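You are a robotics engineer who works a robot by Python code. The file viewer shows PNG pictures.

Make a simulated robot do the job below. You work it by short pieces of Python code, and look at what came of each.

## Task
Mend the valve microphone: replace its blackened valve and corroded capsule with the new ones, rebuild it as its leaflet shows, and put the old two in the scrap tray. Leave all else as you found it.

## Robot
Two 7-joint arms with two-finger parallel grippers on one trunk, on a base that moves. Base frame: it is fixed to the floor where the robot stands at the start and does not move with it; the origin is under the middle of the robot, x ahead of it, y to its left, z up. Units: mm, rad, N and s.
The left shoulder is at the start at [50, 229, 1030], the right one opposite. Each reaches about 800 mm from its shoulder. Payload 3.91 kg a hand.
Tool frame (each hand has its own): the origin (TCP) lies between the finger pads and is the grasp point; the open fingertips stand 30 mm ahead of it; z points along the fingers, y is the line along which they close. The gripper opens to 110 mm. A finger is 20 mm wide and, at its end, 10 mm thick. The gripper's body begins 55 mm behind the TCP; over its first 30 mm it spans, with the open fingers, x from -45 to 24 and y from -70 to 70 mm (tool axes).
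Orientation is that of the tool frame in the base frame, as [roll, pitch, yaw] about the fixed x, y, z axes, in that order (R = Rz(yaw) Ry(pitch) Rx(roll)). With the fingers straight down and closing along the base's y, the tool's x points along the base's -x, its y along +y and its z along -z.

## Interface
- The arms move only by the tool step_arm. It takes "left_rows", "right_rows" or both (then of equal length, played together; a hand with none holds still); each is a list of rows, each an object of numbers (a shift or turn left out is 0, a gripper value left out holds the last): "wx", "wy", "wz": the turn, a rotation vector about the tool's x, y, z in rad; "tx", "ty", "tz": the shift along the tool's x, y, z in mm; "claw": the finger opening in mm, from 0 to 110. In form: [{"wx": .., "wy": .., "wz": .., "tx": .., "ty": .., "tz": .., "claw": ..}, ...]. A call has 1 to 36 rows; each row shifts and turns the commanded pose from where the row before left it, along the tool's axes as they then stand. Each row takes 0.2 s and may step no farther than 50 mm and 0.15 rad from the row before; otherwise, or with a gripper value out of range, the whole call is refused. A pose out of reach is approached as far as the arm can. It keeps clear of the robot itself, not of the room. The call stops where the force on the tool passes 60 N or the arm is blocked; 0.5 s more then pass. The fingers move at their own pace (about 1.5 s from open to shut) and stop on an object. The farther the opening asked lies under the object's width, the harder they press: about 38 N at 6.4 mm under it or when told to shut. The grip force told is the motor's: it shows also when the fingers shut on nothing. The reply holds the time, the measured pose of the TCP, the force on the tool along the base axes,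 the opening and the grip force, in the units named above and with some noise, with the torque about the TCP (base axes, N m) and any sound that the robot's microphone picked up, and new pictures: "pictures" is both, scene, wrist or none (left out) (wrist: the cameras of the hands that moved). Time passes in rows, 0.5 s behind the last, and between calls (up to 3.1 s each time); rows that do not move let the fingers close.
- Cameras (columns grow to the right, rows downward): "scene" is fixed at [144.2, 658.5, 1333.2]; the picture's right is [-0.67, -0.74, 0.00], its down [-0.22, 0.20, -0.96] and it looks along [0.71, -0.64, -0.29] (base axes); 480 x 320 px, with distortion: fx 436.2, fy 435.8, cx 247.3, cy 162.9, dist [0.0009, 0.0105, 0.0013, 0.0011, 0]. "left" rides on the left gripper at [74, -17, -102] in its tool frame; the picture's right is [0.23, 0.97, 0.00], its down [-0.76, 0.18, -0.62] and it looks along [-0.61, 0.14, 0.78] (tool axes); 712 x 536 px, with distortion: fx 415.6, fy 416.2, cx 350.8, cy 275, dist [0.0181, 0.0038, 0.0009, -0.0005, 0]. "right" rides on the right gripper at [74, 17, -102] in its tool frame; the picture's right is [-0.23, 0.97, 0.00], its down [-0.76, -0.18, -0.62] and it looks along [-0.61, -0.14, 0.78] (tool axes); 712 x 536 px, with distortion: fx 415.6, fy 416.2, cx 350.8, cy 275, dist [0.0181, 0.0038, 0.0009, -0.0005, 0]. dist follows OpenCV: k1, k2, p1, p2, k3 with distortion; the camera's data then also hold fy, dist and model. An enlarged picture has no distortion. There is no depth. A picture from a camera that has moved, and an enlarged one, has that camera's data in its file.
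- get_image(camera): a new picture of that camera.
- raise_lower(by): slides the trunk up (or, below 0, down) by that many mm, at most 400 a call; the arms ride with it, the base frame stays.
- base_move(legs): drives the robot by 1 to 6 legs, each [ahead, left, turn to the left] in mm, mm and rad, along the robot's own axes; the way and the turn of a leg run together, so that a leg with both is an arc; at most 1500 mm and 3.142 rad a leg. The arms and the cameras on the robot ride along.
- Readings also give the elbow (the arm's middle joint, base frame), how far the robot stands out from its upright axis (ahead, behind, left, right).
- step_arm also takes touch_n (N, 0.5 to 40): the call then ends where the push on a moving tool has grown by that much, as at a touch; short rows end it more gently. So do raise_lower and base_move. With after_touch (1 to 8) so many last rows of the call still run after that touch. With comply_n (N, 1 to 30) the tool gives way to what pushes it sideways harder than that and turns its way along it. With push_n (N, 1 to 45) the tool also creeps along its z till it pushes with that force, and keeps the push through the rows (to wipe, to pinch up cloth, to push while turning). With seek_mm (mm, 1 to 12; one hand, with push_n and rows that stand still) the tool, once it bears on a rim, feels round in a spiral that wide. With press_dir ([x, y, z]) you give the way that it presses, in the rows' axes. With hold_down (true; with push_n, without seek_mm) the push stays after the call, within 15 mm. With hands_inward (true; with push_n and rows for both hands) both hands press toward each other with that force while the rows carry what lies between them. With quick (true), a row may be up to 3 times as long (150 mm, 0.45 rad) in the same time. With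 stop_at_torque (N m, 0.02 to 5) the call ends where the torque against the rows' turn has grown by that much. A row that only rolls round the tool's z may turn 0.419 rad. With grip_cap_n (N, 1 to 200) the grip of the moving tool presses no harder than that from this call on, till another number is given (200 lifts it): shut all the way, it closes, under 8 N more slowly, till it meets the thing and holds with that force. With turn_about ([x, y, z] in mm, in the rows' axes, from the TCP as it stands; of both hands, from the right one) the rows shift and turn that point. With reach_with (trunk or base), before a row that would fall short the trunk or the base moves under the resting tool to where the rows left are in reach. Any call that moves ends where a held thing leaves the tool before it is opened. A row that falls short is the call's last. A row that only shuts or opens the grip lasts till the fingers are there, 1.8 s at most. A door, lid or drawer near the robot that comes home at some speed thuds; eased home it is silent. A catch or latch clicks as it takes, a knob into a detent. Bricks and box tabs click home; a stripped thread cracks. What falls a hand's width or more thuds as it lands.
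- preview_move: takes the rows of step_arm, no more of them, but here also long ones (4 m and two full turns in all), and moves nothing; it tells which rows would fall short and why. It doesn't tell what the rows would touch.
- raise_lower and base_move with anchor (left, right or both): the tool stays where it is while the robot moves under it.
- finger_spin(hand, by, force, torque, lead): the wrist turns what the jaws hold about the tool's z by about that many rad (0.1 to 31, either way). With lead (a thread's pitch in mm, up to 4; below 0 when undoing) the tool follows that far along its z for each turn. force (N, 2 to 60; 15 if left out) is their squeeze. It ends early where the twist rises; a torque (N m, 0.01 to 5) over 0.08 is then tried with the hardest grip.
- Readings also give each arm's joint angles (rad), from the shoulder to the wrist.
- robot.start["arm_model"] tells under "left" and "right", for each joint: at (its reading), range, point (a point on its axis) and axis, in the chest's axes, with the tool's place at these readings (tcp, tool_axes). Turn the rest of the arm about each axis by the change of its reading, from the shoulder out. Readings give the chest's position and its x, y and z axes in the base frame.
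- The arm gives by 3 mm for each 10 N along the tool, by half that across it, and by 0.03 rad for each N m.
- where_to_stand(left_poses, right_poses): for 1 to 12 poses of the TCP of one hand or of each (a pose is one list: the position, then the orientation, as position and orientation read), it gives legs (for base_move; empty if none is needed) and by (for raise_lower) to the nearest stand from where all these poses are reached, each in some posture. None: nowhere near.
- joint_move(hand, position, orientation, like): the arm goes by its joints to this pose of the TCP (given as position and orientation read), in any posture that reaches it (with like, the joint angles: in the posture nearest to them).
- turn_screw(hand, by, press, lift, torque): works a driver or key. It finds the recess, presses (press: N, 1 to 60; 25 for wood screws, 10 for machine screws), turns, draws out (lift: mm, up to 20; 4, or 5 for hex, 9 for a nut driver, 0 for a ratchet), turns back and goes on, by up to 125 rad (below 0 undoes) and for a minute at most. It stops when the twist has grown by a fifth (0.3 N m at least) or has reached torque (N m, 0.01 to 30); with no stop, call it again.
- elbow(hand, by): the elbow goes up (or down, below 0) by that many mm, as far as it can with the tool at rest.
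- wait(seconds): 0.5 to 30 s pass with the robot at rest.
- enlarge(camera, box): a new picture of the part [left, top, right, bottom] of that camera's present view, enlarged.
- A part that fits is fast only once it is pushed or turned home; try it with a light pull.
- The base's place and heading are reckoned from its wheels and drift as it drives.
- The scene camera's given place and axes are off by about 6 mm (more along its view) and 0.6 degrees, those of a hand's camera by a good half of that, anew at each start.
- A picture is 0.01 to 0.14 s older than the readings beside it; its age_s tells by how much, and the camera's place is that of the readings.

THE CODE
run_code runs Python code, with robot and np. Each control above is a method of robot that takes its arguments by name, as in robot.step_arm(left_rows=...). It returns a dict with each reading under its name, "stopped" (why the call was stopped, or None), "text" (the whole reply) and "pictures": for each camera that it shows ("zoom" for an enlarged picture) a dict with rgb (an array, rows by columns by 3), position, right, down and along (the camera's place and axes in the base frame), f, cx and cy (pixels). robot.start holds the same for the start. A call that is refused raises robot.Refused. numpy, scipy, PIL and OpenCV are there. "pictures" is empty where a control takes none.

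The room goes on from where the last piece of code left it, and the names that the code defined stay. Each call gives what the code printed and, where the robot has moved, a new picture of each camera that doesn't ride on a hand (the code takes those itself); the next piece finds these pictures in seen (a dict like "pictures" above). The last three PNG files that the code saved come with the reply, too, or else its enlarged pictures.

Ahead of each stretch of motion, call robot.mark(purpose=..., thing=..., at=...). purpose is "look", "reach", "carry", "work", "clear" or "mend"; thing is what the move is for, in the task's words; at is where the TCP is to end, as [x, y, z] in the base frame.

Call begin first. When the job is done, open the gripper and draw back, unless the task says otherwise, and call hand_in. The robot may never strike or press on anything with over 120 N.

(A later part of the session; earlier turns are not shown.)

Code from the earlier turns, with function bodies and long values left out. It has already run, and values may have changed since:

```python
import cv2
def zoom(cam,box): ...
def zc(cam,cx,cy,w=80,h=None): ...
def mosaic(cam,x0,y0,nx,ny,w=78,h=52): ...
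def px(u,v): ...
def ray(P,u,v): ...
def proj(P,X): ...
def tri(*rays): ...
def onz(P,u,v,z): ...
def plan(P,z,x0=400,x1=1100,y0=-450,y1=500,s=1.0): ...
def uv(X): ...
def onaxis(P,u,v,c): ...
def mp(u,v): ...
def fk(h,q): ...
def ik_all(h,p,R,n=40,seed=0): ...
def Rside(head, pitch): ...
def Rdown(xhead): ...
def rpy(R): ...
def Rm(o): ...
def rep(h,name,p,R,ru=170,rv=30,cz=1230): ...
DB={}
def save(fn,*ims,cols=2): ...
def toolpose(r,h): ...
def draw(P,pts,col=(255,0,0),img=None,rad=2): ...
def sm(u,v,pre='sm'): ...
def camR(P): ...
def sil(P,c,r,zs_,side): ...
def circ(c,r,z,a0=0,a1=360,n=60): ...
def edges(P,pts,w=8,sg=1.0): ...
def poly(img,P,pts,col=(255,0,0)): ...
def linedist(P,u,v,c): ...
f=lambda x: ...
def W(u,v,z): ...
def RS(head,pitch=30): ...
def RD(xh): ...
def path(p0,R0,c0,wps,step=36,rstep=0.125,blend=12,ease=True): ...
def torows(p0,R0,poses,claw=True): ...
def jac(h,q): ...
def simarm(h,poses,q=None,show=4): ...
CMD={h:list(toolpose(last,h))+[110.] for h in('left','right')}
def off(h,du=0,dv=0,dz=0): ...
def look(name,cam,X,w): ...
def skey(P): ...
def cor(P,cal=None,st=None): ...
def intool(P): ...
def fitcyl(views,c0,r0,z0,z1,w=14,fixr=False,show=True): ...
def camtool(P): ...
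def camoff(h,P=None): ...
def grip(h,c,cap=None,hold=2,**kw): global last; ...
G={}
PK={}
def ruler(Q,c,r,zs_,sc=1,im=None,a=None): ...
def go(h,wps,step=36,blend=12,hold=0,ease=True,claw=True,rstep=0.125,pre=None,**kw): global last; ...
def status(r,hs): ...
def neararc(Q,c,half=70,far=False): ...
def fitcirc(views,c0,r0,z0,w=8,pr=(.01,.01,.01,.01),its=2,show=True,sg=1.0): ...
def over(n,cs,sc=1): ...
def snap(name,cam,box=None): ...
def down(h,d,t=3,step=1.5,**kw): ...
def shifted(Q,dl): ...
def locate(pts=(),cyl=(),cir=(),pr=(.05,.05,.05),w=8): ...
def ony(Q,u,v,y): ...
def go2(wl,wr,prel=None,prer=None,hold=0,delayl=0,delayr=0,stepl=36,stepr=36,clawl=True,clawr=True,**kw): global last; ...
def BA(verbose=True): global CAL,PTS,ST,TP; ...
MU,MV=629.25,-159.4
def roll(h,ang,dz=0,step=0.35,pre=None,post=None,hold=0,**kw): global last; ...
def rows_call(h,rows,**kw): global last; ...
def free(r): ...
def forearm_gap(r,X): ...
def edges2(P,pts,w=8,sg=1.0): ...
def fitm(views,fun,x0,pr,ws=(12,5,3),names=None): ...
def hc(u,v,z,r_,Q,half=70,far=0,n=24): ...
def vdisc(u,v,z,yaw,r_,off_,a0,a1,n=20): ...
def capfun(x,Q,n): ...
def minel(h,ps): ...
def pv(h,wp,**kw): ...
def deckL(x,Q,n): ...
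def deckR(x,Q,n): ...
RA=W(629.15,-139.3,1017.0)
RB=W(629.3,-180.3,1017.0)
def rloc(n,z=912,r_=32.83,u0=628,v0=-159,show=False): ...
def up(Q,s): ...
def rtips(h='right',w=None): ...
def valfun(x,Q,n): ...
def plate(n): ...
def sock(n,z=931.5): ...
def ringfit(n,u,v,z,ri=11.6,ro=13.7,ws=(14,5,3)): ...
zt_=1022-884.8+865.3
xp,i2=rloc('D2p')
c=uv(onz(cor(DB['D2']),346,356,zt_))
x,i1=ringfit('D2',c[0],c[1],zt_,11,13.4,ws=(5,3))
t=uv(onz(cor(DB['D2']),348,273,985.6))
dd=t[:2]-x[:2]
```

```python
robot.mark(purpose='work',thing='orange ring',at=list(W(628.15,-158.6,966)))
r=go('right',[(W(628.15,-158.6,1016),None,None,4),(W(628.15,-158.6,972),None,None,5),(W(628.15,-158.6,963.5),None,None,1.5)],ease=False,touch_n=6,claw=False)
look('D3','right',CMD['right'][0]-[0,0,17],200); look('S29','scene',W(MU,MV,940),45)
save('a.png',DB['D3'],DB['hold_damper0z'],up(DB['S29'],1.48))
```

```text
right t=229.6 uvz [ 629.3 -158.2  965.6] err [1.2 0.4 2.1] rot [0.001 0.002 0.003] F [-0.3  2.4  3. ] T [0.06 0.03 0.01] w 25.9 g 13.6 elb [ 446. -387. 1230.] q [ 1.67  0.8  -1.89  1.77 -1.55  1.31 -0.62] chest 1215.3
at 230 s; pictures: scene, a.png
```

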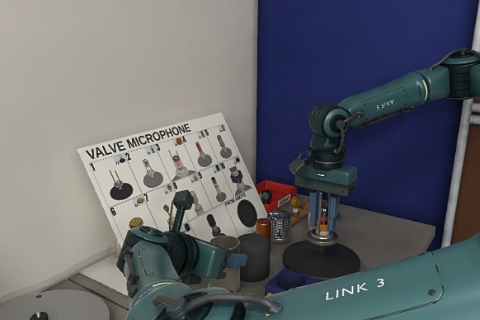

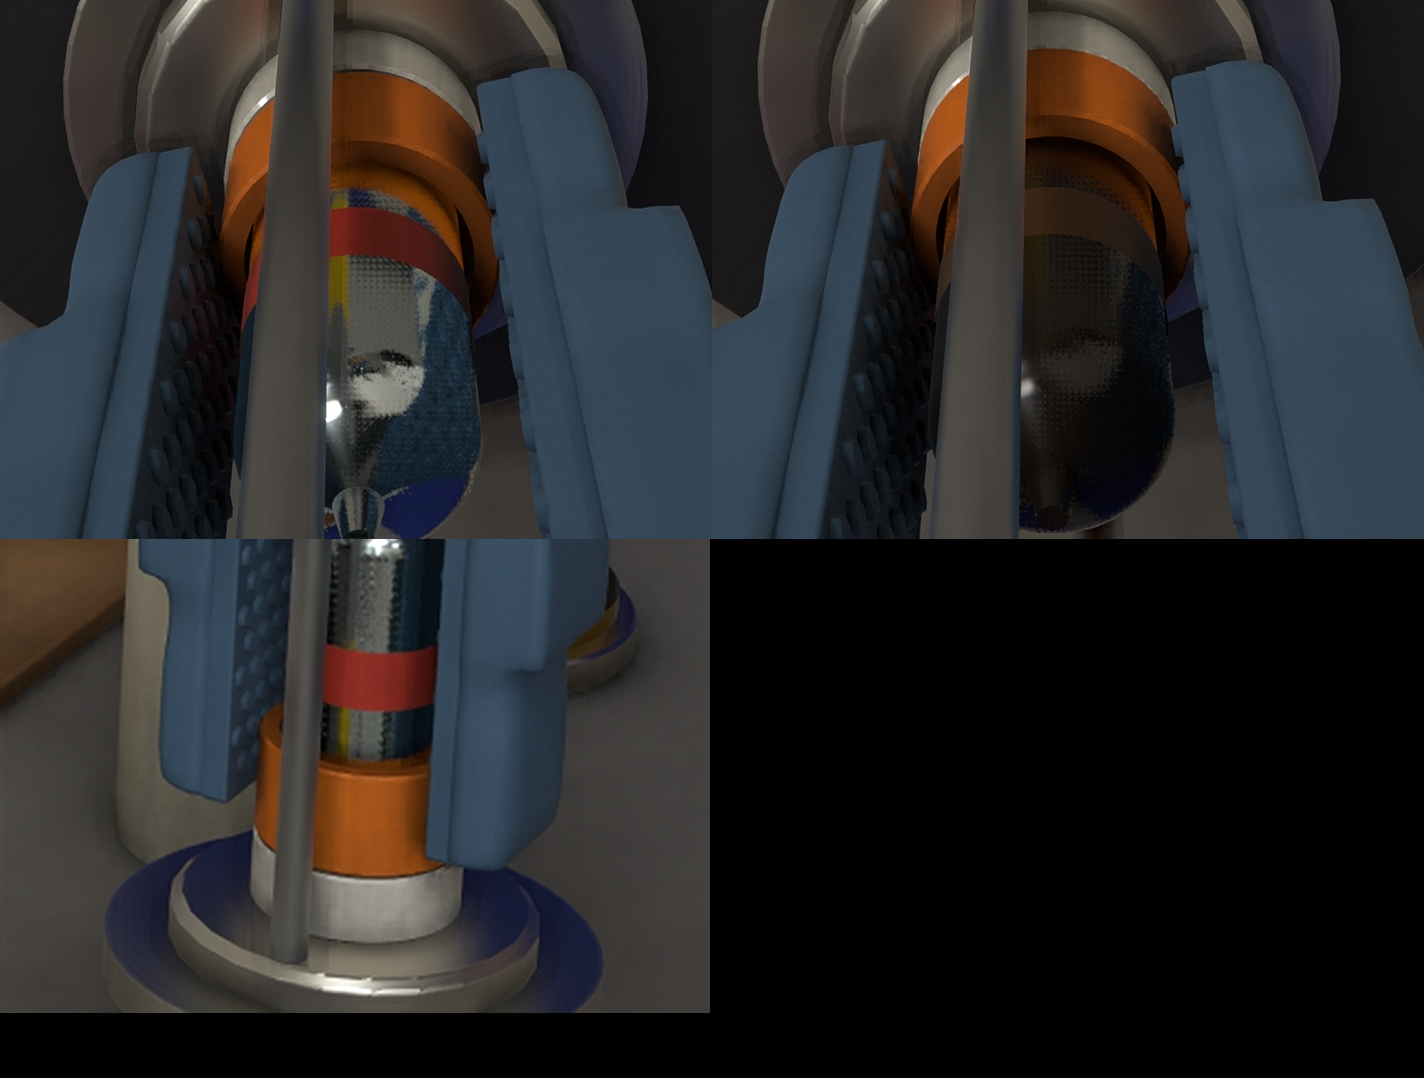

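```python
r=rows_call('right',[{'tz':-2.0},{'claw':38}])
robot.mark(purpose='reach',thing='copper shield',at=list(PK['shield'][0]))
r=go('right',[(W(628.15,-158.6,1060),None,None,26),(W(720,-144,1056),None,48),(PK['shield'][0]+[0,0,95],),(PK['shield'][0]+[0,0,38],)],hold=1)
look('H1','right',W(757,-138,915),200); look('S30','scene',W(MU,MV,960),80)
def topfit(n,u,v,z,r_,ws=(16,5,3),half=95): return fitm([n],lambda x,Q,n:[hc(x[0],x[1],x[2],x[3],Q,half,1,30)],[u,v,z,r_],[.01,.01,3,.3],ws=ws)
x,i1=topfit('H1',757,-138,921,17.05)
x2,i2=topfit('put_shield',757,-138,921,17.05,ws=(5,3,2))
save('a.png',*i1,*i2,up(DB['S30'],1.48))
```

```text
right t=230.4 uvz [ 629.8 -159.5  965.5] err [ 1.7 -0.9  0. ] rot [-0.001 -0.001  0.003] F [-0.1 -0.1  0.1] T [ 0.    0.02 -0.01] w 38.2 g 0.0 elb [ 446. -387. 1230.] q [ 1.67  0.8  -1.89  1.77 -1.55  1.31 -0.62] chest 1215.3
right t=233.1 uvz [ 757.6 -137.7  958.5] err [0.6 0.3 0.3] rot [-0.001 -0.001  0.003] F [ 0.  -0.3  0.3] T [-0.03  0.01  0.01] w 47.3 g 0.1 elb [ 508. -289. 1210.] q [ 1.57  0.44 -1.82  1.06 -1.45  1.35 -0.96] chest 1216.3
fit [ 756.75 -137.08  921.     16.87] med res 0.02
fit [ 756.63 -137.1   921.     17.39] med res 0.11
at 233 s; pictures: scene, a.png
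```

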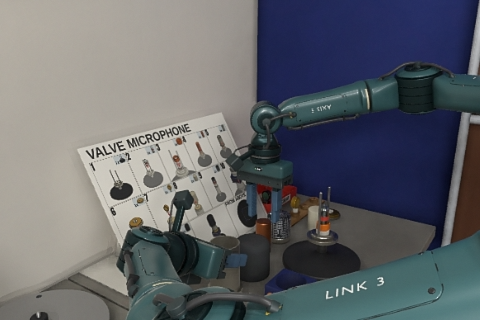

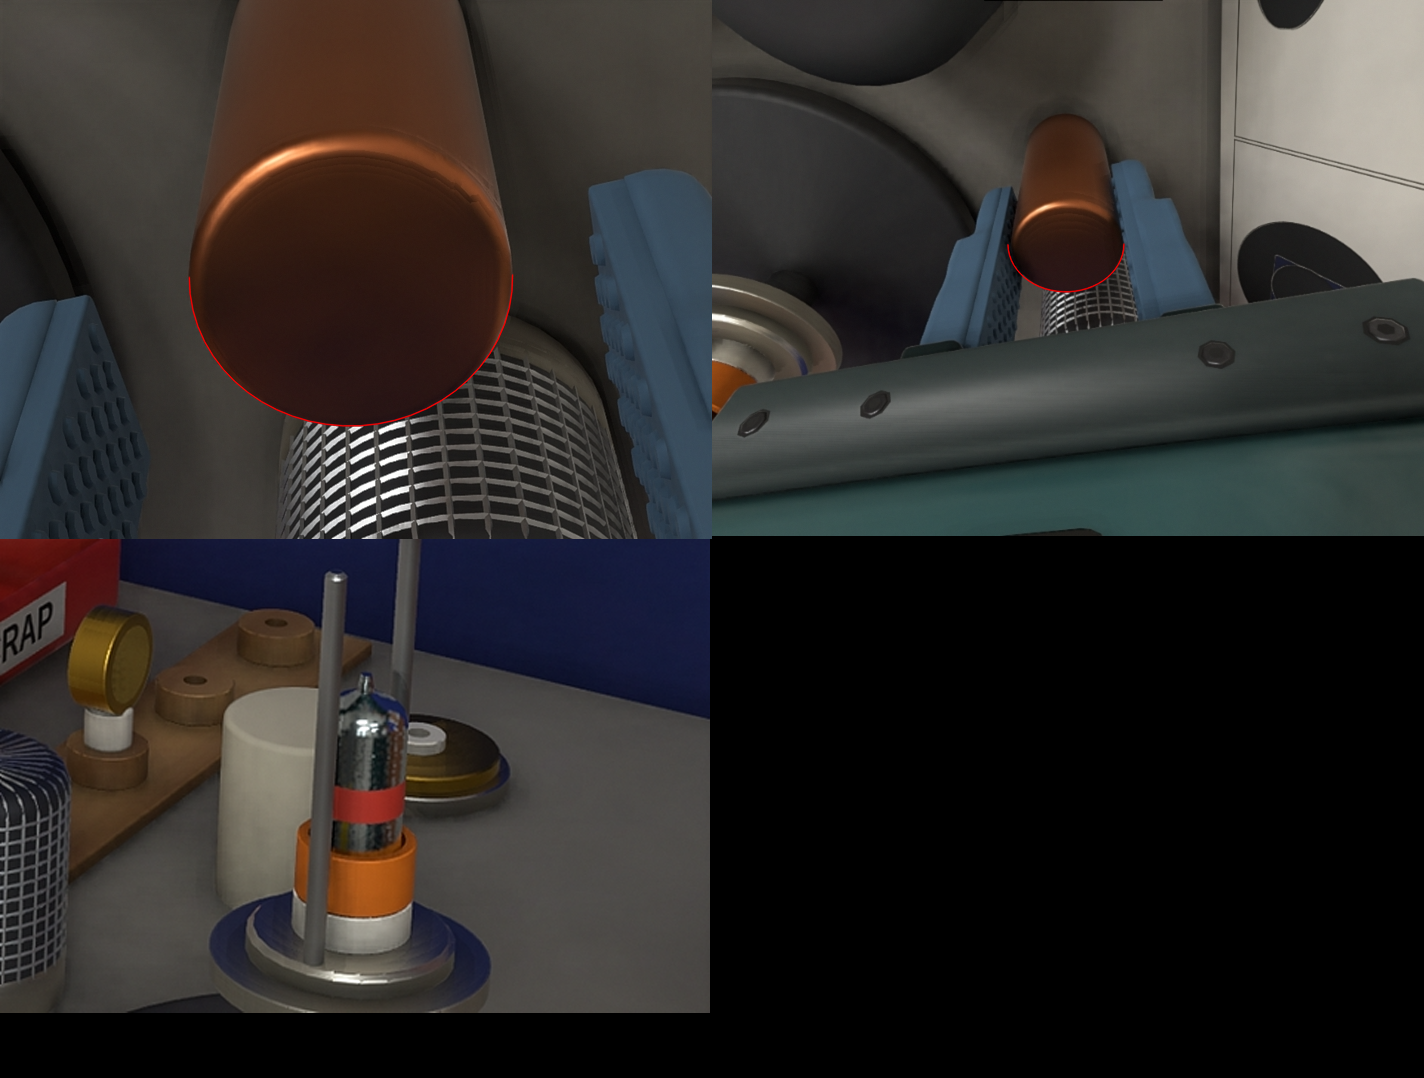

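```python
r=go('right',[(W(757.1,-137.9,920.2),None,44)],step=16,hold=1)
r=grip('right',22,cap=20)
robot.mark(purpose='carry',thing='copper shield',at=list(G['shield']))
r=go('right',[(W(757.1,-137.9,1030),),(W(720,-145,1108),),(W(628.3,-159,1110),),(W(628.3,-159,1092),None,None,14)],claw=False,hold=1)
look('H2','right',W(MU,MV,1035),200); look('S31','scene',W(MU,MV,1020),45)
Q=cor(DB['H2']); zb=1092-70.2
xs,i1=fitm(['H2'],lambda x,Q,n:[hc(x[0],x[1],x[2],x[3],Q,80,0,30)],[628.3,-158.5,zb,16.9],[.01,.01,3,1],ws=(16,5,3))
print(proj(Q,[RA,RB]))
save('a.png',*i1,up(DB['S31'],1.48),DB['H2'],snap('H2f','right'))
```

```text
right t=234.4 uvz [ 758.2 -138.1  920.3] err [ 1.1 -0.2  0.1] rot [ 0.001 -0.001  0.003] F [-0.4 -0.5  0.1] T [0.   0.   0.02] w 44.8 g 0.0 elb [ 509. -281. 1191.] q [ 1.5   0.42 -1.83  1.02 -1.48  1.29 -0.98] chest 1216.3
right t=235.8 uvz [ 758.6 -138.3  920.5] err [ 1.5 -0.4  0.3] rot [ 0.    -0.001  0.002] F [-1.2 -0.5  0.8] T [-0.02  0.03  0.01] w 32.9 g 18.4 elb [ 508. -283. 1190.] q [ 1.5   0.42 -1.83  1.01 -1.48  1.3  -0.98] chest 1216.3
right t=238.4 uvz [ 629.4 -159.8 1092.7] err [ 1.1 -0.8  0.7] rot [ 0.    -0.001  0.002] F [ 0.4  0.5 -1.1] T [-0.01 -0.02  0.03] w 32.9 g 17.8 elb [ 431. -386. 1285.] q [ 1.89  0.82 -1.78  1.77 -1.35  1.56 -0.65] chest 1215.0
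fit [ 628.19 -157.87 1021.8    17.03] med res 0.00
[[315.442   44.1361]
 [388.9279 353.3518]]
at 238 s; pictures: scene, a.png
```

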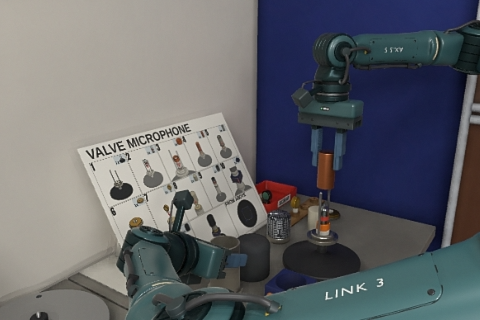

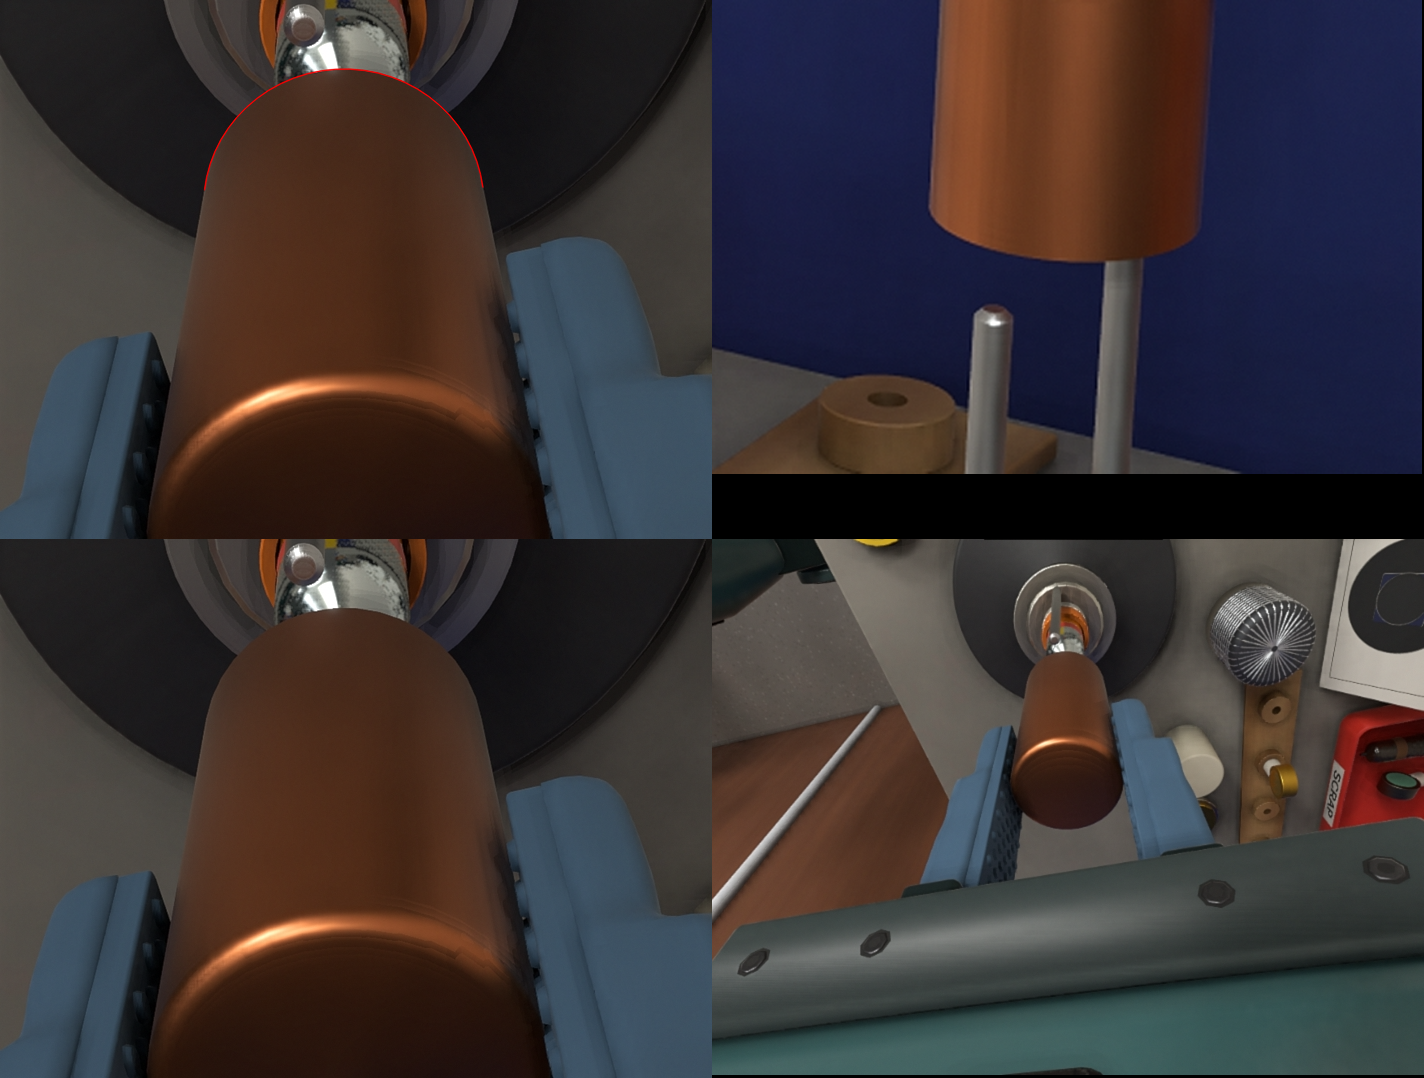

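```python
t=uv(onz(Q,304,27,1016.7)); dd=np.array([t[0],t[1]-20.15])-xs[:2]; print(t,dd)
tu,tv=628.3+dd[0],-159+dd[1]
robot.mark(purpose='work',thing='copper shield',at=list(W(tu,tv,991)))
r=go('right',[(W(tu,tv,1089),None,None,3),(W(tu,tv,997),None,None,5),(W(tu,tv,987.5),None,None,1.5)],ease=False,touch_n=6,claw=False)
look('H3','right',W(MU,MV,995)+[0,0,CMD['right'][0][2]-992],260); look('S32','scene',W(MU,MV,950),90)
save('a.png',DB['H3'],DB['hold_shield0z'],up(DB['S32'],1.48))
```

```text
[ 628.2859 -137.2176 1016.7   ] [0.0926 0.5002]
right t=239.7 uvz [ 629.1 -159.3 1085.6] err [ 0.8 -0.8 -0. ] rot [ 0.    -0.001  0.002] F [-0.6 -1.   0.6] T [-0.05  0.02  0.01] w 32.9 g 18.2 elb [ 432. -389. 1282.] q [ 1.88  0.82 -1.78  1.77 -1.36  1.55 -0.64] chest 1214.9
  >> ["stopped in row 4 (right hand): the force on the tool changed by as much as was asked; the commanded pose now lies on the row's line, as far along as the tool got"]
at 240 s; pictures: scene, a.png
```

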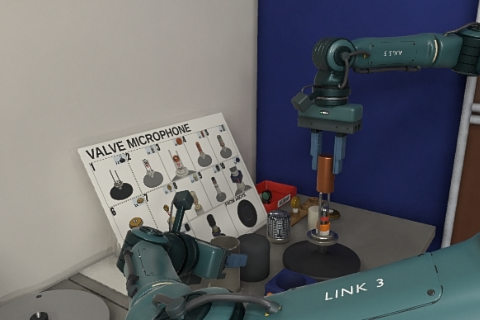

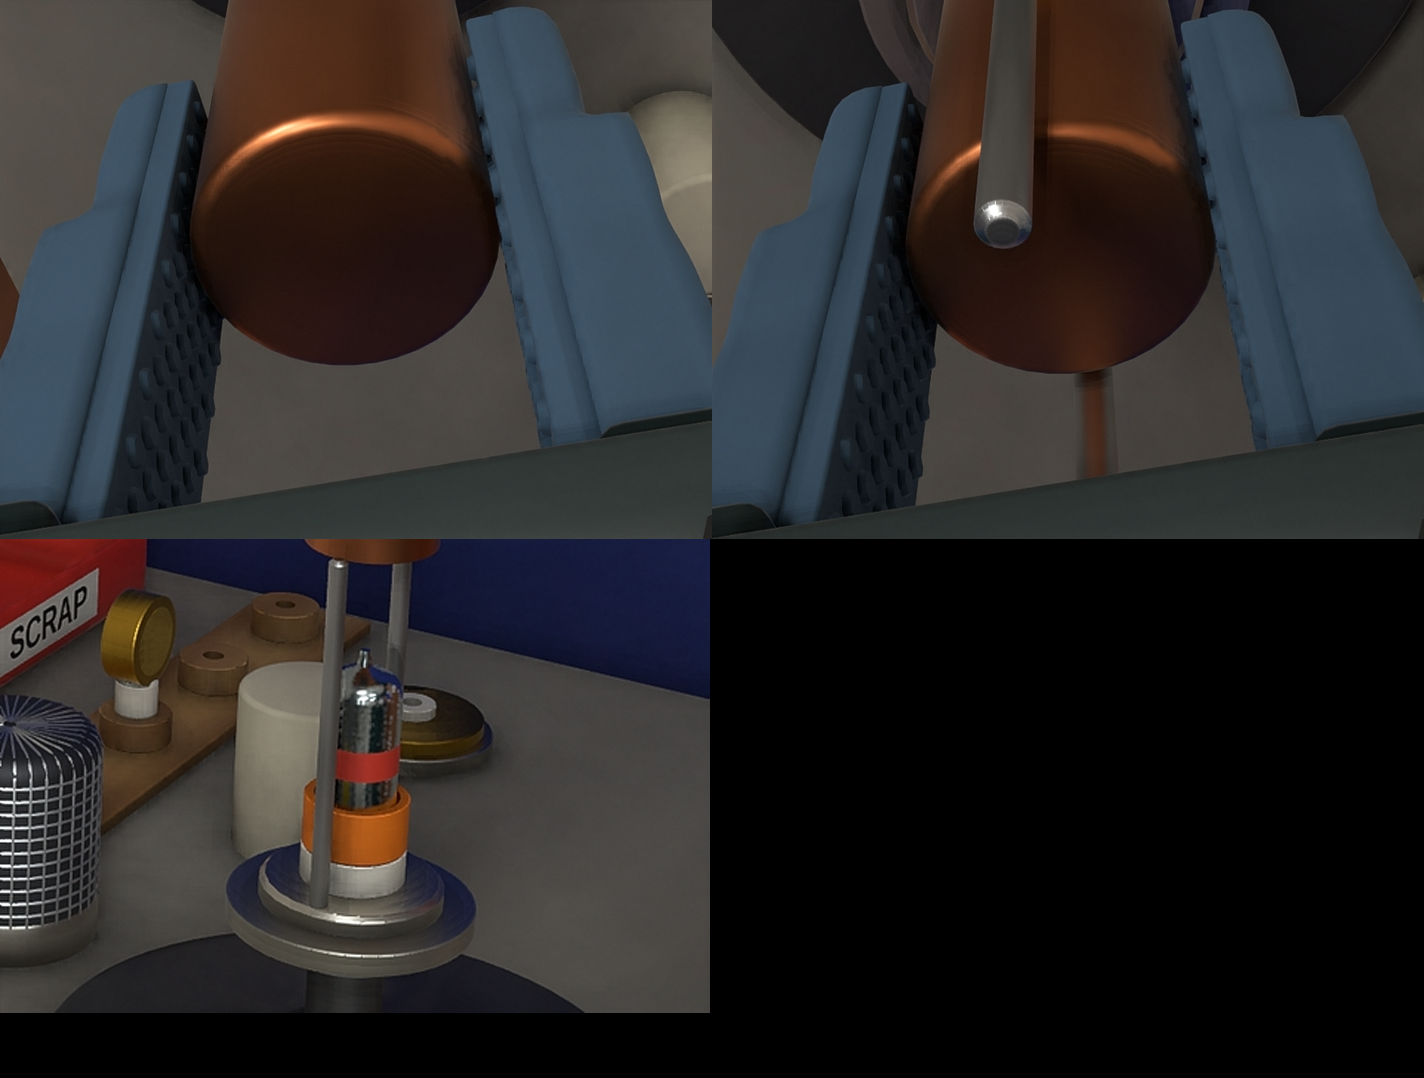

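```python
import inspect
print(CMD['right'][0], uv(CMD['right'][0]))
```

```text
[ 648.0737    0.489  1085.6016] [ 628.392  -158.5032 1085.6016]
at 240 s; pictures: none, as the robot has not moved
```

```python
a=look('sh_r','right',W(MU,MV,1030),220); b=look('sh_s','scene',W(MU,MV,1020),80); c=snap('sh_rf','right'); d=snap('sh_l','left')
save('a.png',a,b,c,d)
print(RA,RB)
```

```text
[ 644.0979   19.2914 1017.    ] [ 654.3009  -20.4191 1017.    ]
at 240 s; pictures: a.png
```

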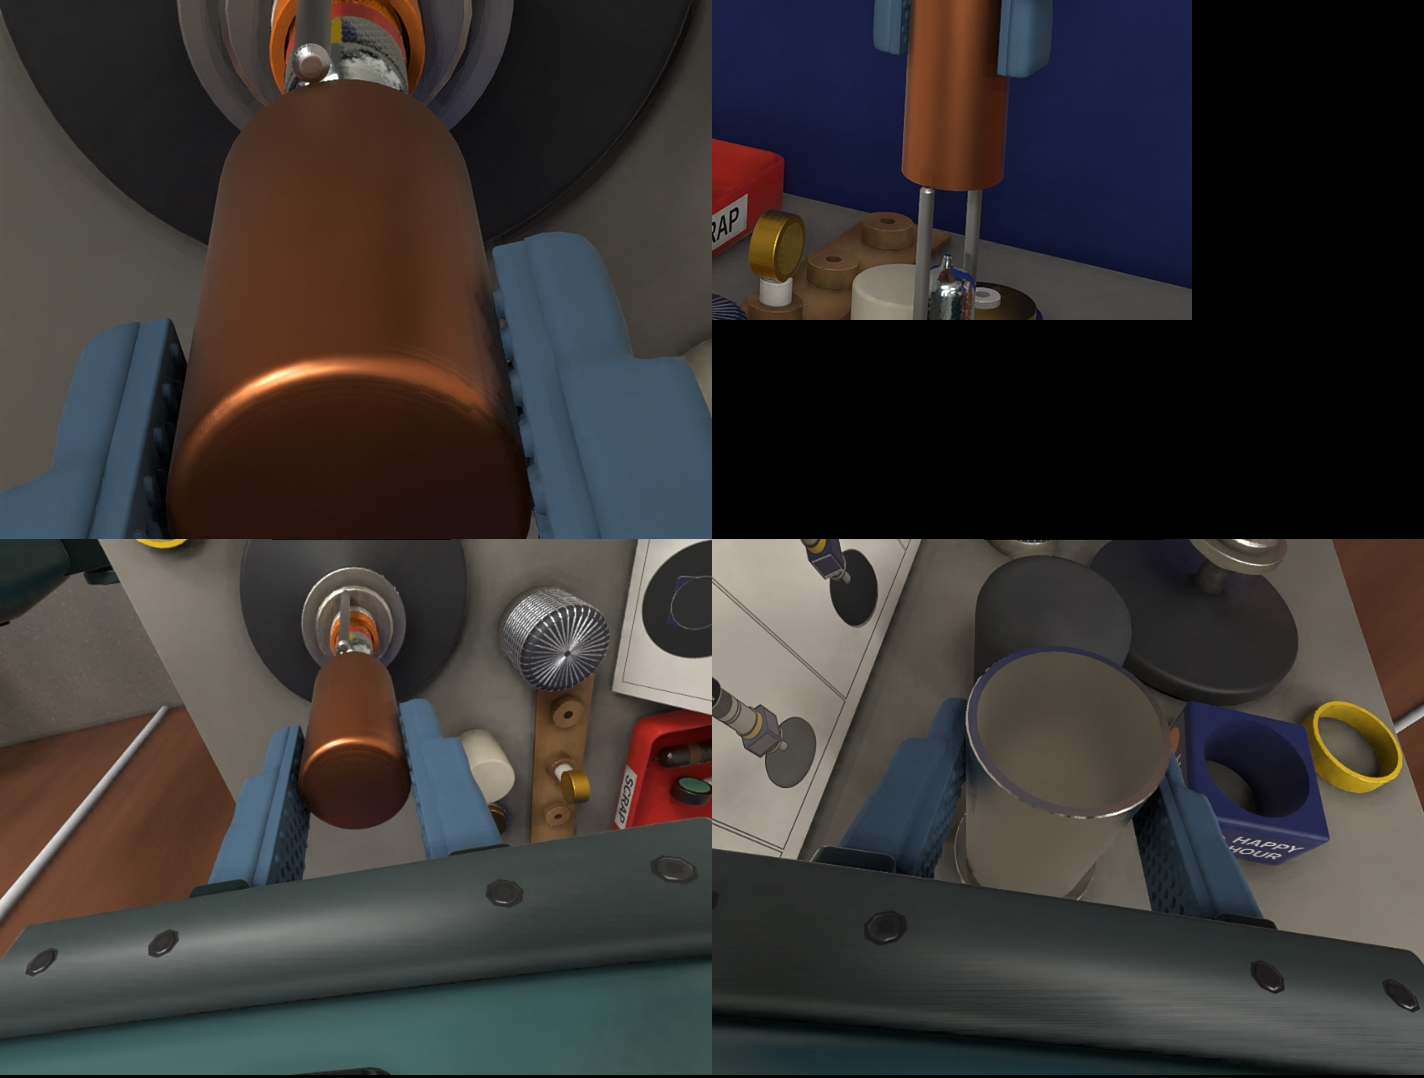

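```python
a=look('sh_r2','right',W(MU,MV+14,1016),119); b=look('sh_s2','scene',W(MU,MV,1016),60)
Q=cor(a)
x,ims=fitm(['sh_r2'],lambda x,Q,n:[hc(x[0],x[1],1016.7-1.0,2.5,Q,170,0,20)],[MU-.7,-139.3],[.01,.01],ws=(14,5,3))
zb=CMD['right'][0][2]-70.2
x2,ims2=fitm(['sh_r2'],lambda x,Q,n:[np.concatenate([hc(x[0],x[1],zb+.3,17,Q,62,0,30)])],[MU-.7,-158.5],[.01,.01],ws=(14,5,3))
save('a.png',up(a,1) if False else a['rgb'],cv2.resize(b['rgb'],None,fx=1.48,fy=1.48),ims[0],ims2[0])
```

```text
fit [ 628.44 -138.51] med res 0.04
fit [ 628.41 -157.39] med res 0.04
at 240 s; pictures: a.png
```

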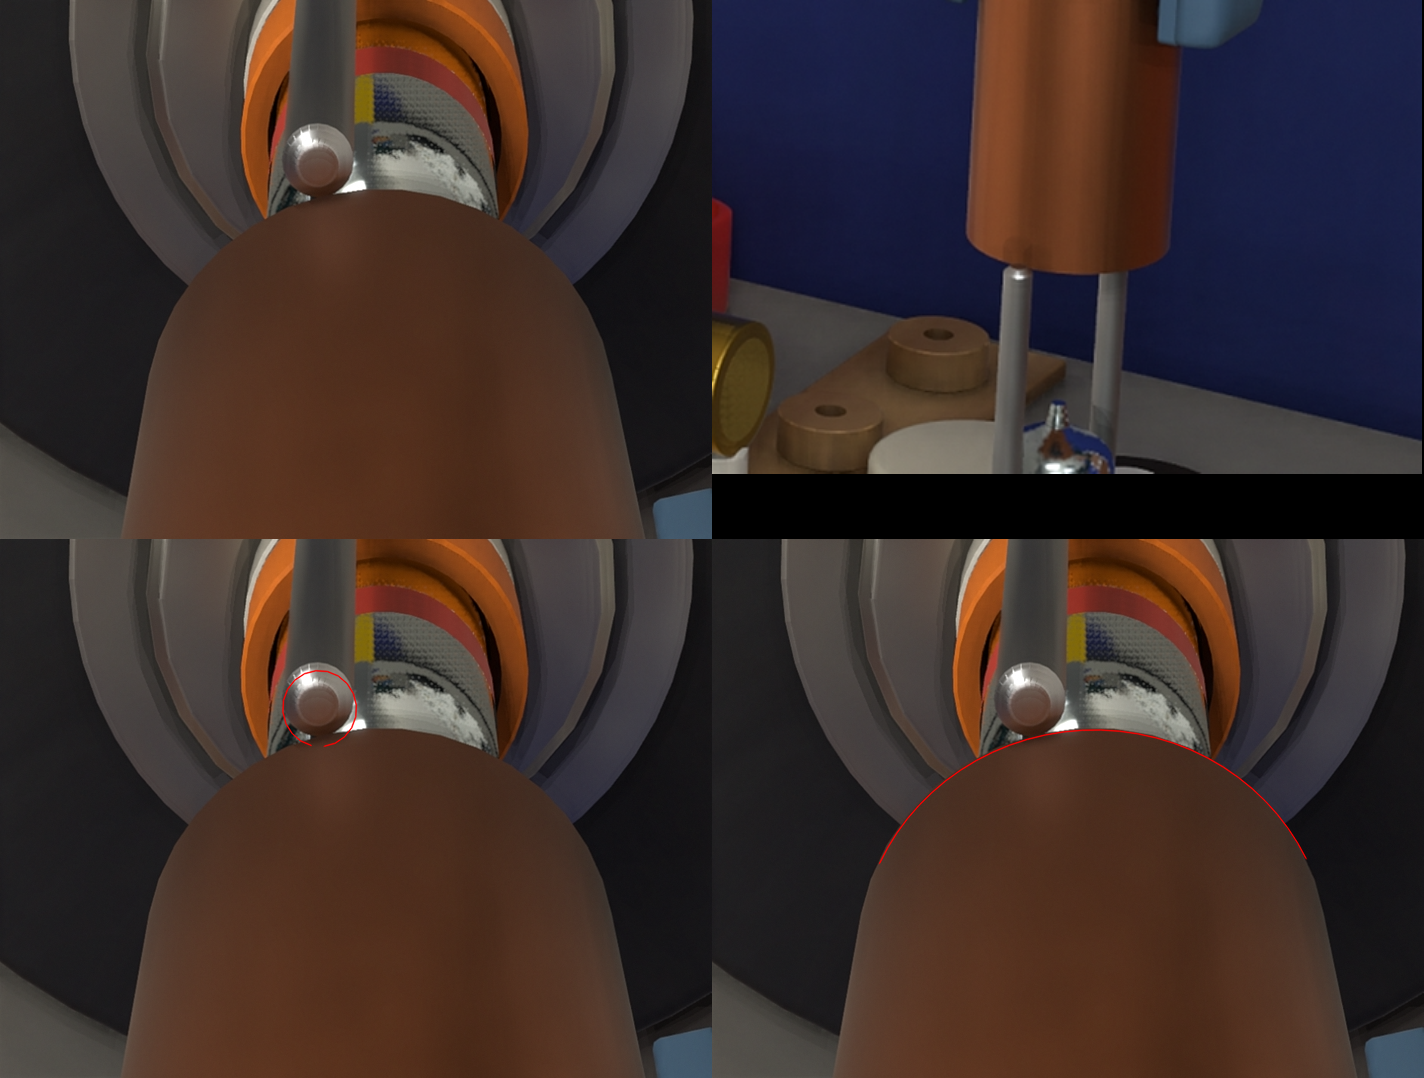

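```python
robot.mark(purpose='carry',thing='copper shield',at=list(W(628.4,-159.7,992)))
r=go('right',[(W(628.4,-159.8,1086.5),None,None,2),(W(628.4,-159.7,1078),None,None,3),(W(628.4,-159.6,998),None,None,12),(W(628.4,-159.6,994),None,None,3)],blend=0.5,ease=False,claw=False,touch_n=6)
a=look('sh_r3','right',W(MU,MV,950),200); b=look('sh_s3','scene',W(MU,MV,950),100)
save('a.png',a,b)
```

```text
right t=244.3 uvz [ 629.2 -161.6  994.3] err [ 0.8 -2.   0.3] rot [ 0.002 -0.001  0.002] F [ 0.   0.2 -0.9] T [-0.01 -0.01 -0.01] w 32.9 g 17.9 elb [ 441. -387. 1241.] q [ 1.7   0.82 -1.85  1.79 -1.52  1.38 -0.62] chest 1215.0
at 244 s; pictures: scene, a.png
```

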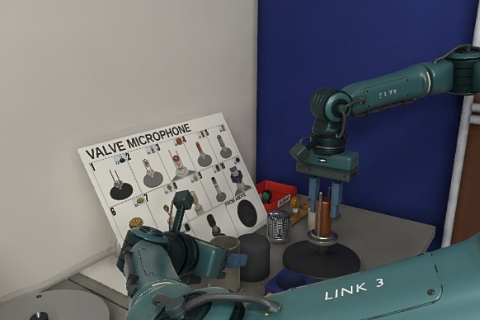

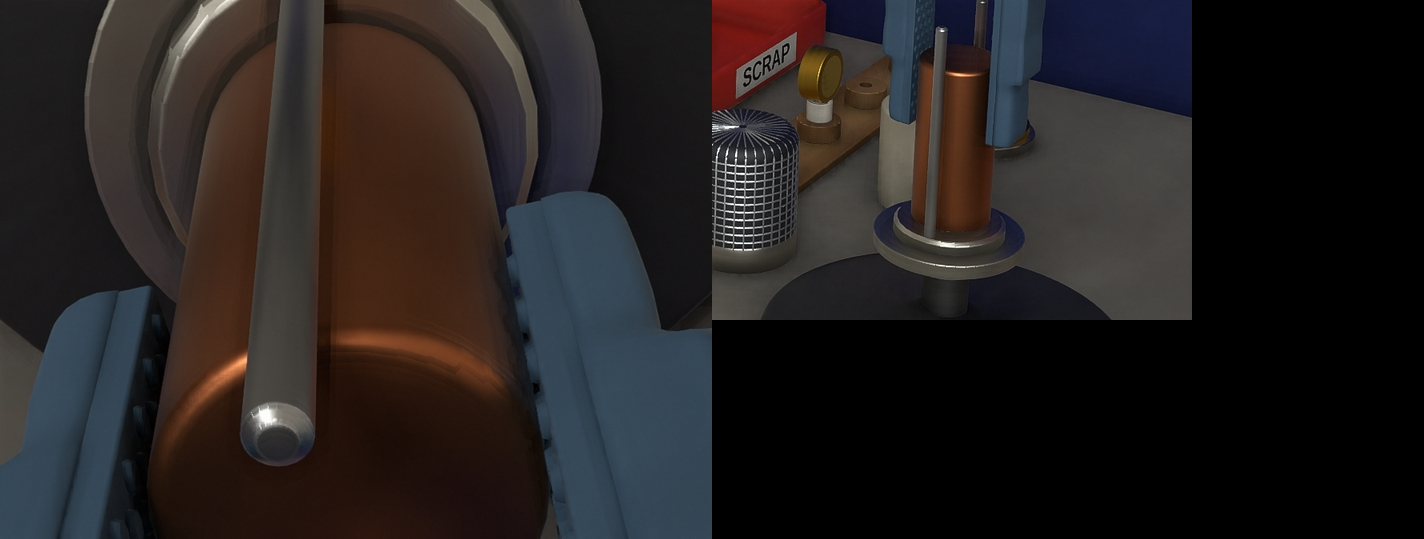

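```python
r=down('right',7,t=3,step=1.0)
b=look('sh_s4','scene',W(MU,MV,950),100); a=look('sh_r4','right',W(MU,MV,930),160)
save('a.png',a,b)
print([k for k in DB if 'sh' in k or 'tube' in k or 'deck' in k])
```

```text
right t=245.8 uvz [ 630.1 -161.   991.9] err [ 1.7 -1.4  0. ] rot [-0.     0.002  0.002] F [-0.2 -0.3 -0.5] T [-0.05  0.02  0.02] w 32.9 g 17.8 elb [ 444. -390. 1240.] q [ 1.7   0.82 -1.85  1.78 -1.52  1.38 -0.62] chest 1214.9
  >> ["stopped in row 5 (right hand): the force on the tool changed by as much as was asked; the commanded pose now lies on the row's line, as far along as the tool got"]
['hold_deck0', 'hold_deck', 'put_deck', 'hold_tube0', 'hold_tube', 'hold_shield0', 'hold_shield0z', 'hold_shield', 'put_shield', 'sh_r', 'sh_s', 'sh_rf', 'sh_l', 'sh_r2', 'sh_s2', 'sh_r3', 'sh_s3', 'sh_s4', 'sh_r4']
at 246 s; pictures: scene, a.png
```

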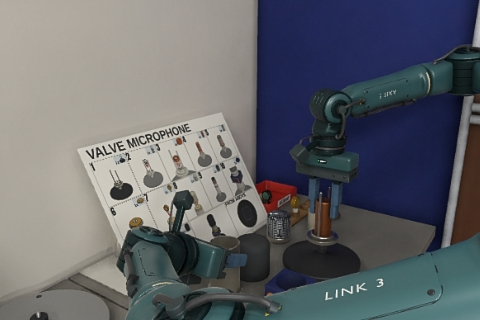

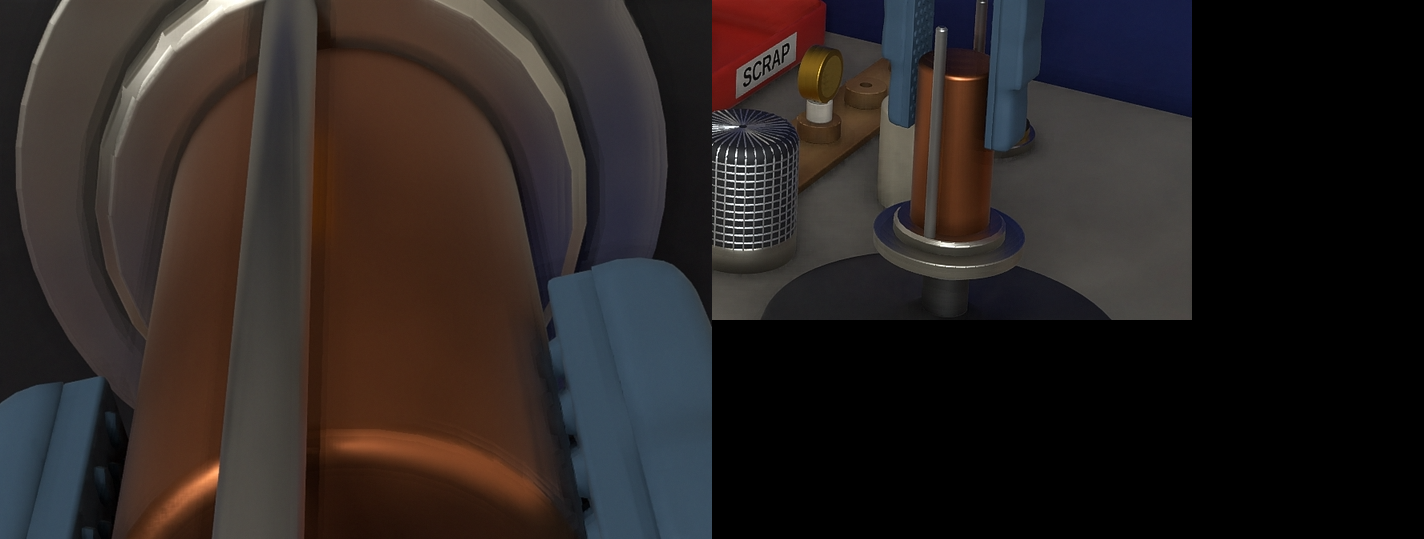

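```python
print({k:(np.round(uv(v[0]),1) if isinstance(v,tuple) else np.round(uv(v),1)) for k,v in G.items()})
print({k:(np.round(uv(v[0]),1) if isinstance(v,tuple) else np.round(uv(v),1)) for k,v in PK.items()})
print(uv(CMD['left'][0]),CMD['left'][2], CMD['right'][2])
save('a.png',DB['hold_tube0'],DB['hold_tube'],DB['put_deck'],DB['hold_deck'])
for n in ('hold_tube0','hold_tube','put_deck','hold_deck','hold_deck0'): print(n,DB[n]['cam'],uv(DB[n]['cmd'][0]),DB[n]['f'])
```

```text
{'foam': array([ 630. , -151.1, 1060. ]), 'ring': array([ 629.6, -142.8,  987.6]), 'flag': array([ 629.6, -147.3,  949. ]), 'grille': array([ 629.6, -151.8, 1054. ]), 'grilleR': array([ 629.3, -159.4, 1070. ]), 'cap': array([ 630.4, -158.3, 1100. ]), 'caps': array([ 630.4, -159.4, 1100. ]), 'deckR': array([ 630.5, -158.5, 1070.4]), 'tube': array([ 629.6, -147.2,  992. ]), 'shield': array([ 628.6, -159. ,  992. ]), 'damper': array([ 627.8, -158.4,  967. ]), 'valve': array([ 628.1, -158.4,  980. ]), 'nvalve': array([ 783.4, -279.4,  914.5])}
{'foam': array([728. , -42. , 890.5]), 'ring': array([526.4, -51.6, 876.6]), 'flag': array([618. ,   2.5, 877.4]), 'grille': array([ 757. , -207. ,  905.5]), 'cap': array([ 708. , -305. ,  899.5]), 'deck': array([ 712. , -394. ,  880.7]), 'shield': array([ 757. , -138. ,  920.2]), 'damper': array([ 702. , -257. ,  884.8])}
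[724.  56. 942.] 42.000000000000014 22.0
hold_tube0 left [ 629.55 -147.2   992.  ] 415.6
hold_tube left [ 629.55 -147.2  1106.  ] 415.6
put_deck right [ 712.  -394.   882.3] 415.6
hold_deck right [ 630.5 -158.5 1070.4] 415.6
hold_deck0 right [ 630.5 -158.5 1070.4] 415.6
at 246 s; pictures: a.png
```

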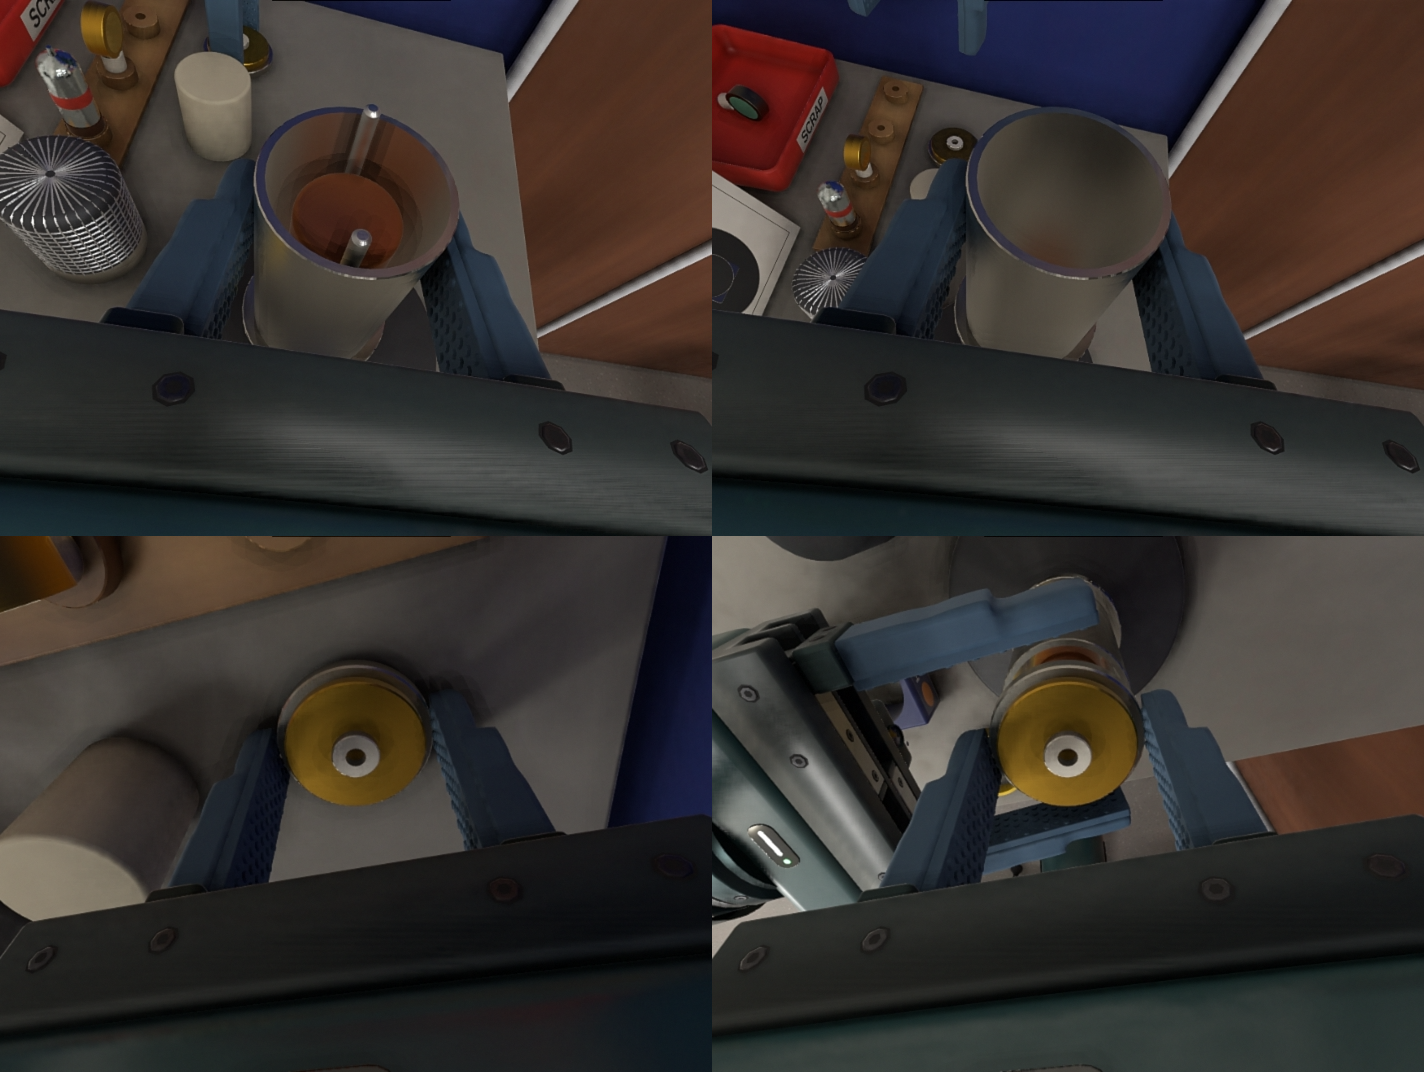

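```python
CMD['right'][0]=W(628.4,-159.6,991.9)
wr=[(W(628.4,-159.6,1064),None,None,26),(W(668,-290,1050),RD(45),56),(W(712,-394,965),RD(0),66),(W(712,-394,925),None,None,20)]
wl=[(W(724,56,1035),None,None),(W(668,-55,1114),None,None),(W(629.55,-147.2,1114),None,None),(W(629.55,-147.2,1099),None,None,12)]
pv('right',wr); pv('left',wl)
for h,w in(('right',wr),('left',wl)):
    ps=path(*CMD[h],w); print(h,[tuple(np.round(uv(p[0])).astype(int)) for p in ps])
```

```text
elbow v [-389. -390. -390. -394. -401. -408. -413. -418. -421. -424. -425. -424. -423. -421. -418. -414. -411. -408. -407.] 
j4 [1.79 1.79 1.79 1.77 1.75 1.71 1.68 1.63 1.58 1.53 1.48 1.42 1.35 1.28 1.19 1.1  1.06 1.04 1.03]
19 every row is in reach
elbow v [392. 400. 407. 408. 402. 394. 383. 369. 350. 328. 309. 306. 306.] 
j4 [1.09 1.16 1.21 1.27 1.34 1.39 1.43 1.46 1.46 1.45 1.43 1.42 1.42]
13 every row is in reach
right [(np.int64(628), np.int64(-160), np.int64(1000)), (np.int64(628), np.int64(-160), np.int64(1025)), (np.int64(628), np.int64(-160), np.int64(1050)), (np.int64(631), np.int64(-169), np.int64(1063)), (np.int64(638), np.int64(-190), np.int64(1061)), (np.int64(644), np.int64(-210), np.int64(1059)), (np.int64(650), np.int64(-231), np.int64(1056)), (np.int64(656), np.int64(-251), np.int64(1054)), (np.int64(662), np.int64(-272), np.int64(1052)), (np.int64(669), np.int64(-291), np.int64(1047)), (np.int64(676), np.int64(-308), np.int64(1035)), (np.int64(683), np.int64(-325), np.int64(1022)), (np.int64(690), np.int64(-341), np.int64(1008)), (np.int64(696), np.int64(-357), np.int64(995)), (np.int64(703), np.int64(-374), np.int64(982)), (np.int64(710), np.int64(-389), np.int64(968)), (np.int64(712), np.int64(-394), np.int64(950)), (np.int64(712), np.int64(-394), np.int64(931)), (np.int64(712), np.int64(-394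), np.int64(925))]
left [(np.int64(724), np.int64(56), np.int64(952)), (np.int64(724), np.int64(56), np.int64(983)), (np.int64(724), np.int64(56), np.int64(1017)), (np.int64(718), np.int64(44), np.int64(1043)), (np.int64(705), np.int64(19), np.int64(1061)), (np.int64(693), np.int64(-6), np.int64(1079)), (np.int64(680), np.int64(-32), np.int64(1097)), (np.int64(667), np.int64(-58), np.int64(1112)), (np.int64(654), np.int64(-89), np.int64(1114)), (np.int64(641), np.int64(-120), np.int64(1114)), (np.int64(631), np.int64(-144), np.int64(1112)), (np.int64(630), np.int64(-147), np.int64(1102)), (np.int64(630), np.int64(-147), np.int64(1099))]
at 246 s; pictures: scene
```

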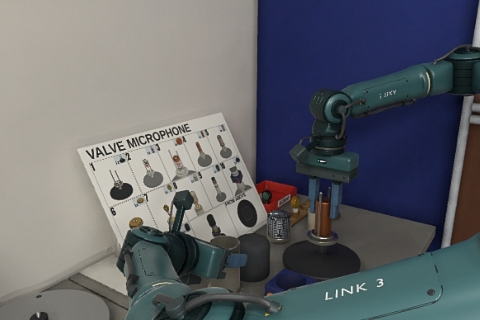

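```python
for wr in ([(W(628.4,-159.6,1062),None,None,26),(W(690,-215,1055),RD(62),54),(W(716,-320,990),RD(25),62),(W(712,-394,955),RD(0),66),(W(712,-394,925),None,None,20)],
           [(W(628.4,-159.6,1062),None,None,26),(W(690,-200,1052),RD(55),54),(W(722,-300,975),RD(15),62),(W(712,-394,950),RD(0),66),(W(712,-394,925),None,None,20)]):
    pv('right',wr)
```

```text
elbow v [-389. -390. -390. -390. -390. -389. -386. -387. -391. -395. -398. -400. -401. -405. -408. -410. -410. -408. -407.] 
j4 [1.79 1.79 1.79 1.76 1.69 1.62 1.54 1.48 1.44 1.4  1.35 1.3  1.24 1.2  1.15 1.1  1.06 1.04 1.03]
19 every row is in reach
elbow v [-389. -390. -390. -389. -388. -385. -383. -379. -380. -384. -387. -389. -390. -391. -398. -406. -410. -408. -407.] 
j4 [1.79 1.79 1.79 1.76 1.71 1.65 1.59 1.53 1.48 1.44 1.4  1.35 1.3  1.24 1.19 1.13 1.07 1.04 1.03]
19 every row is in reach
at 246 s; pictures: scene
```

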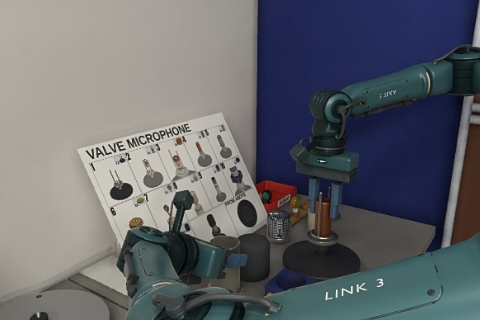

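```python
robot.mark(purpose='carry',thing='body tube',at=list(W(629.55,-147.2,1099)))
wr=[(W(628.4,-159.6,1062),None,None,26),(W(690,-215,1055),RD(62),54),(W(716,-320,990),RD(25),62),(W(712,-394,955),RD(0),66),(W(712,-394,925),None,None,20)]
r=go2(wl,wr,prer=46,delayl=9,clawl=False,hold=1)
a=snap('tb_l','left'); b=look('tb_s','scene',W(MU,MV,1000),120); c=snap('dk_r','right')
save('a.png',a,b,c,DB['hold_tube'])
```

```text
left t=250.8 uvz [ 629.9 -147.7 1096.9] err [ 0.4 -0.5 -2.1] rot [0.003 0.001 0.002] F [-0.4 -0.1 -1.3] T [ 0.01 -0.02  0.02] w 53.6 g 23.1 elb [ 525.  305. 1195.] q [ 1.5   0.14 -1.59  1.42  2.09 -0.49  2.49] chest 1214.8
right t=250.8 uvz [ 714.8 -393.8  924. ] err [ 2.8  0.2 -1. ] rot [-0.006  0.002  0.007] F [-1.2  0.  -0.3] T [-0.01  0.    0.01] w 65.3 g 0.0 elb [ 422. -403. 1198.] q [ 1.52  0.9  -1.86  1.02 -1.43  1.28  0.11] chest 1214.8
at 251 s; pictures: scene, a.png
```

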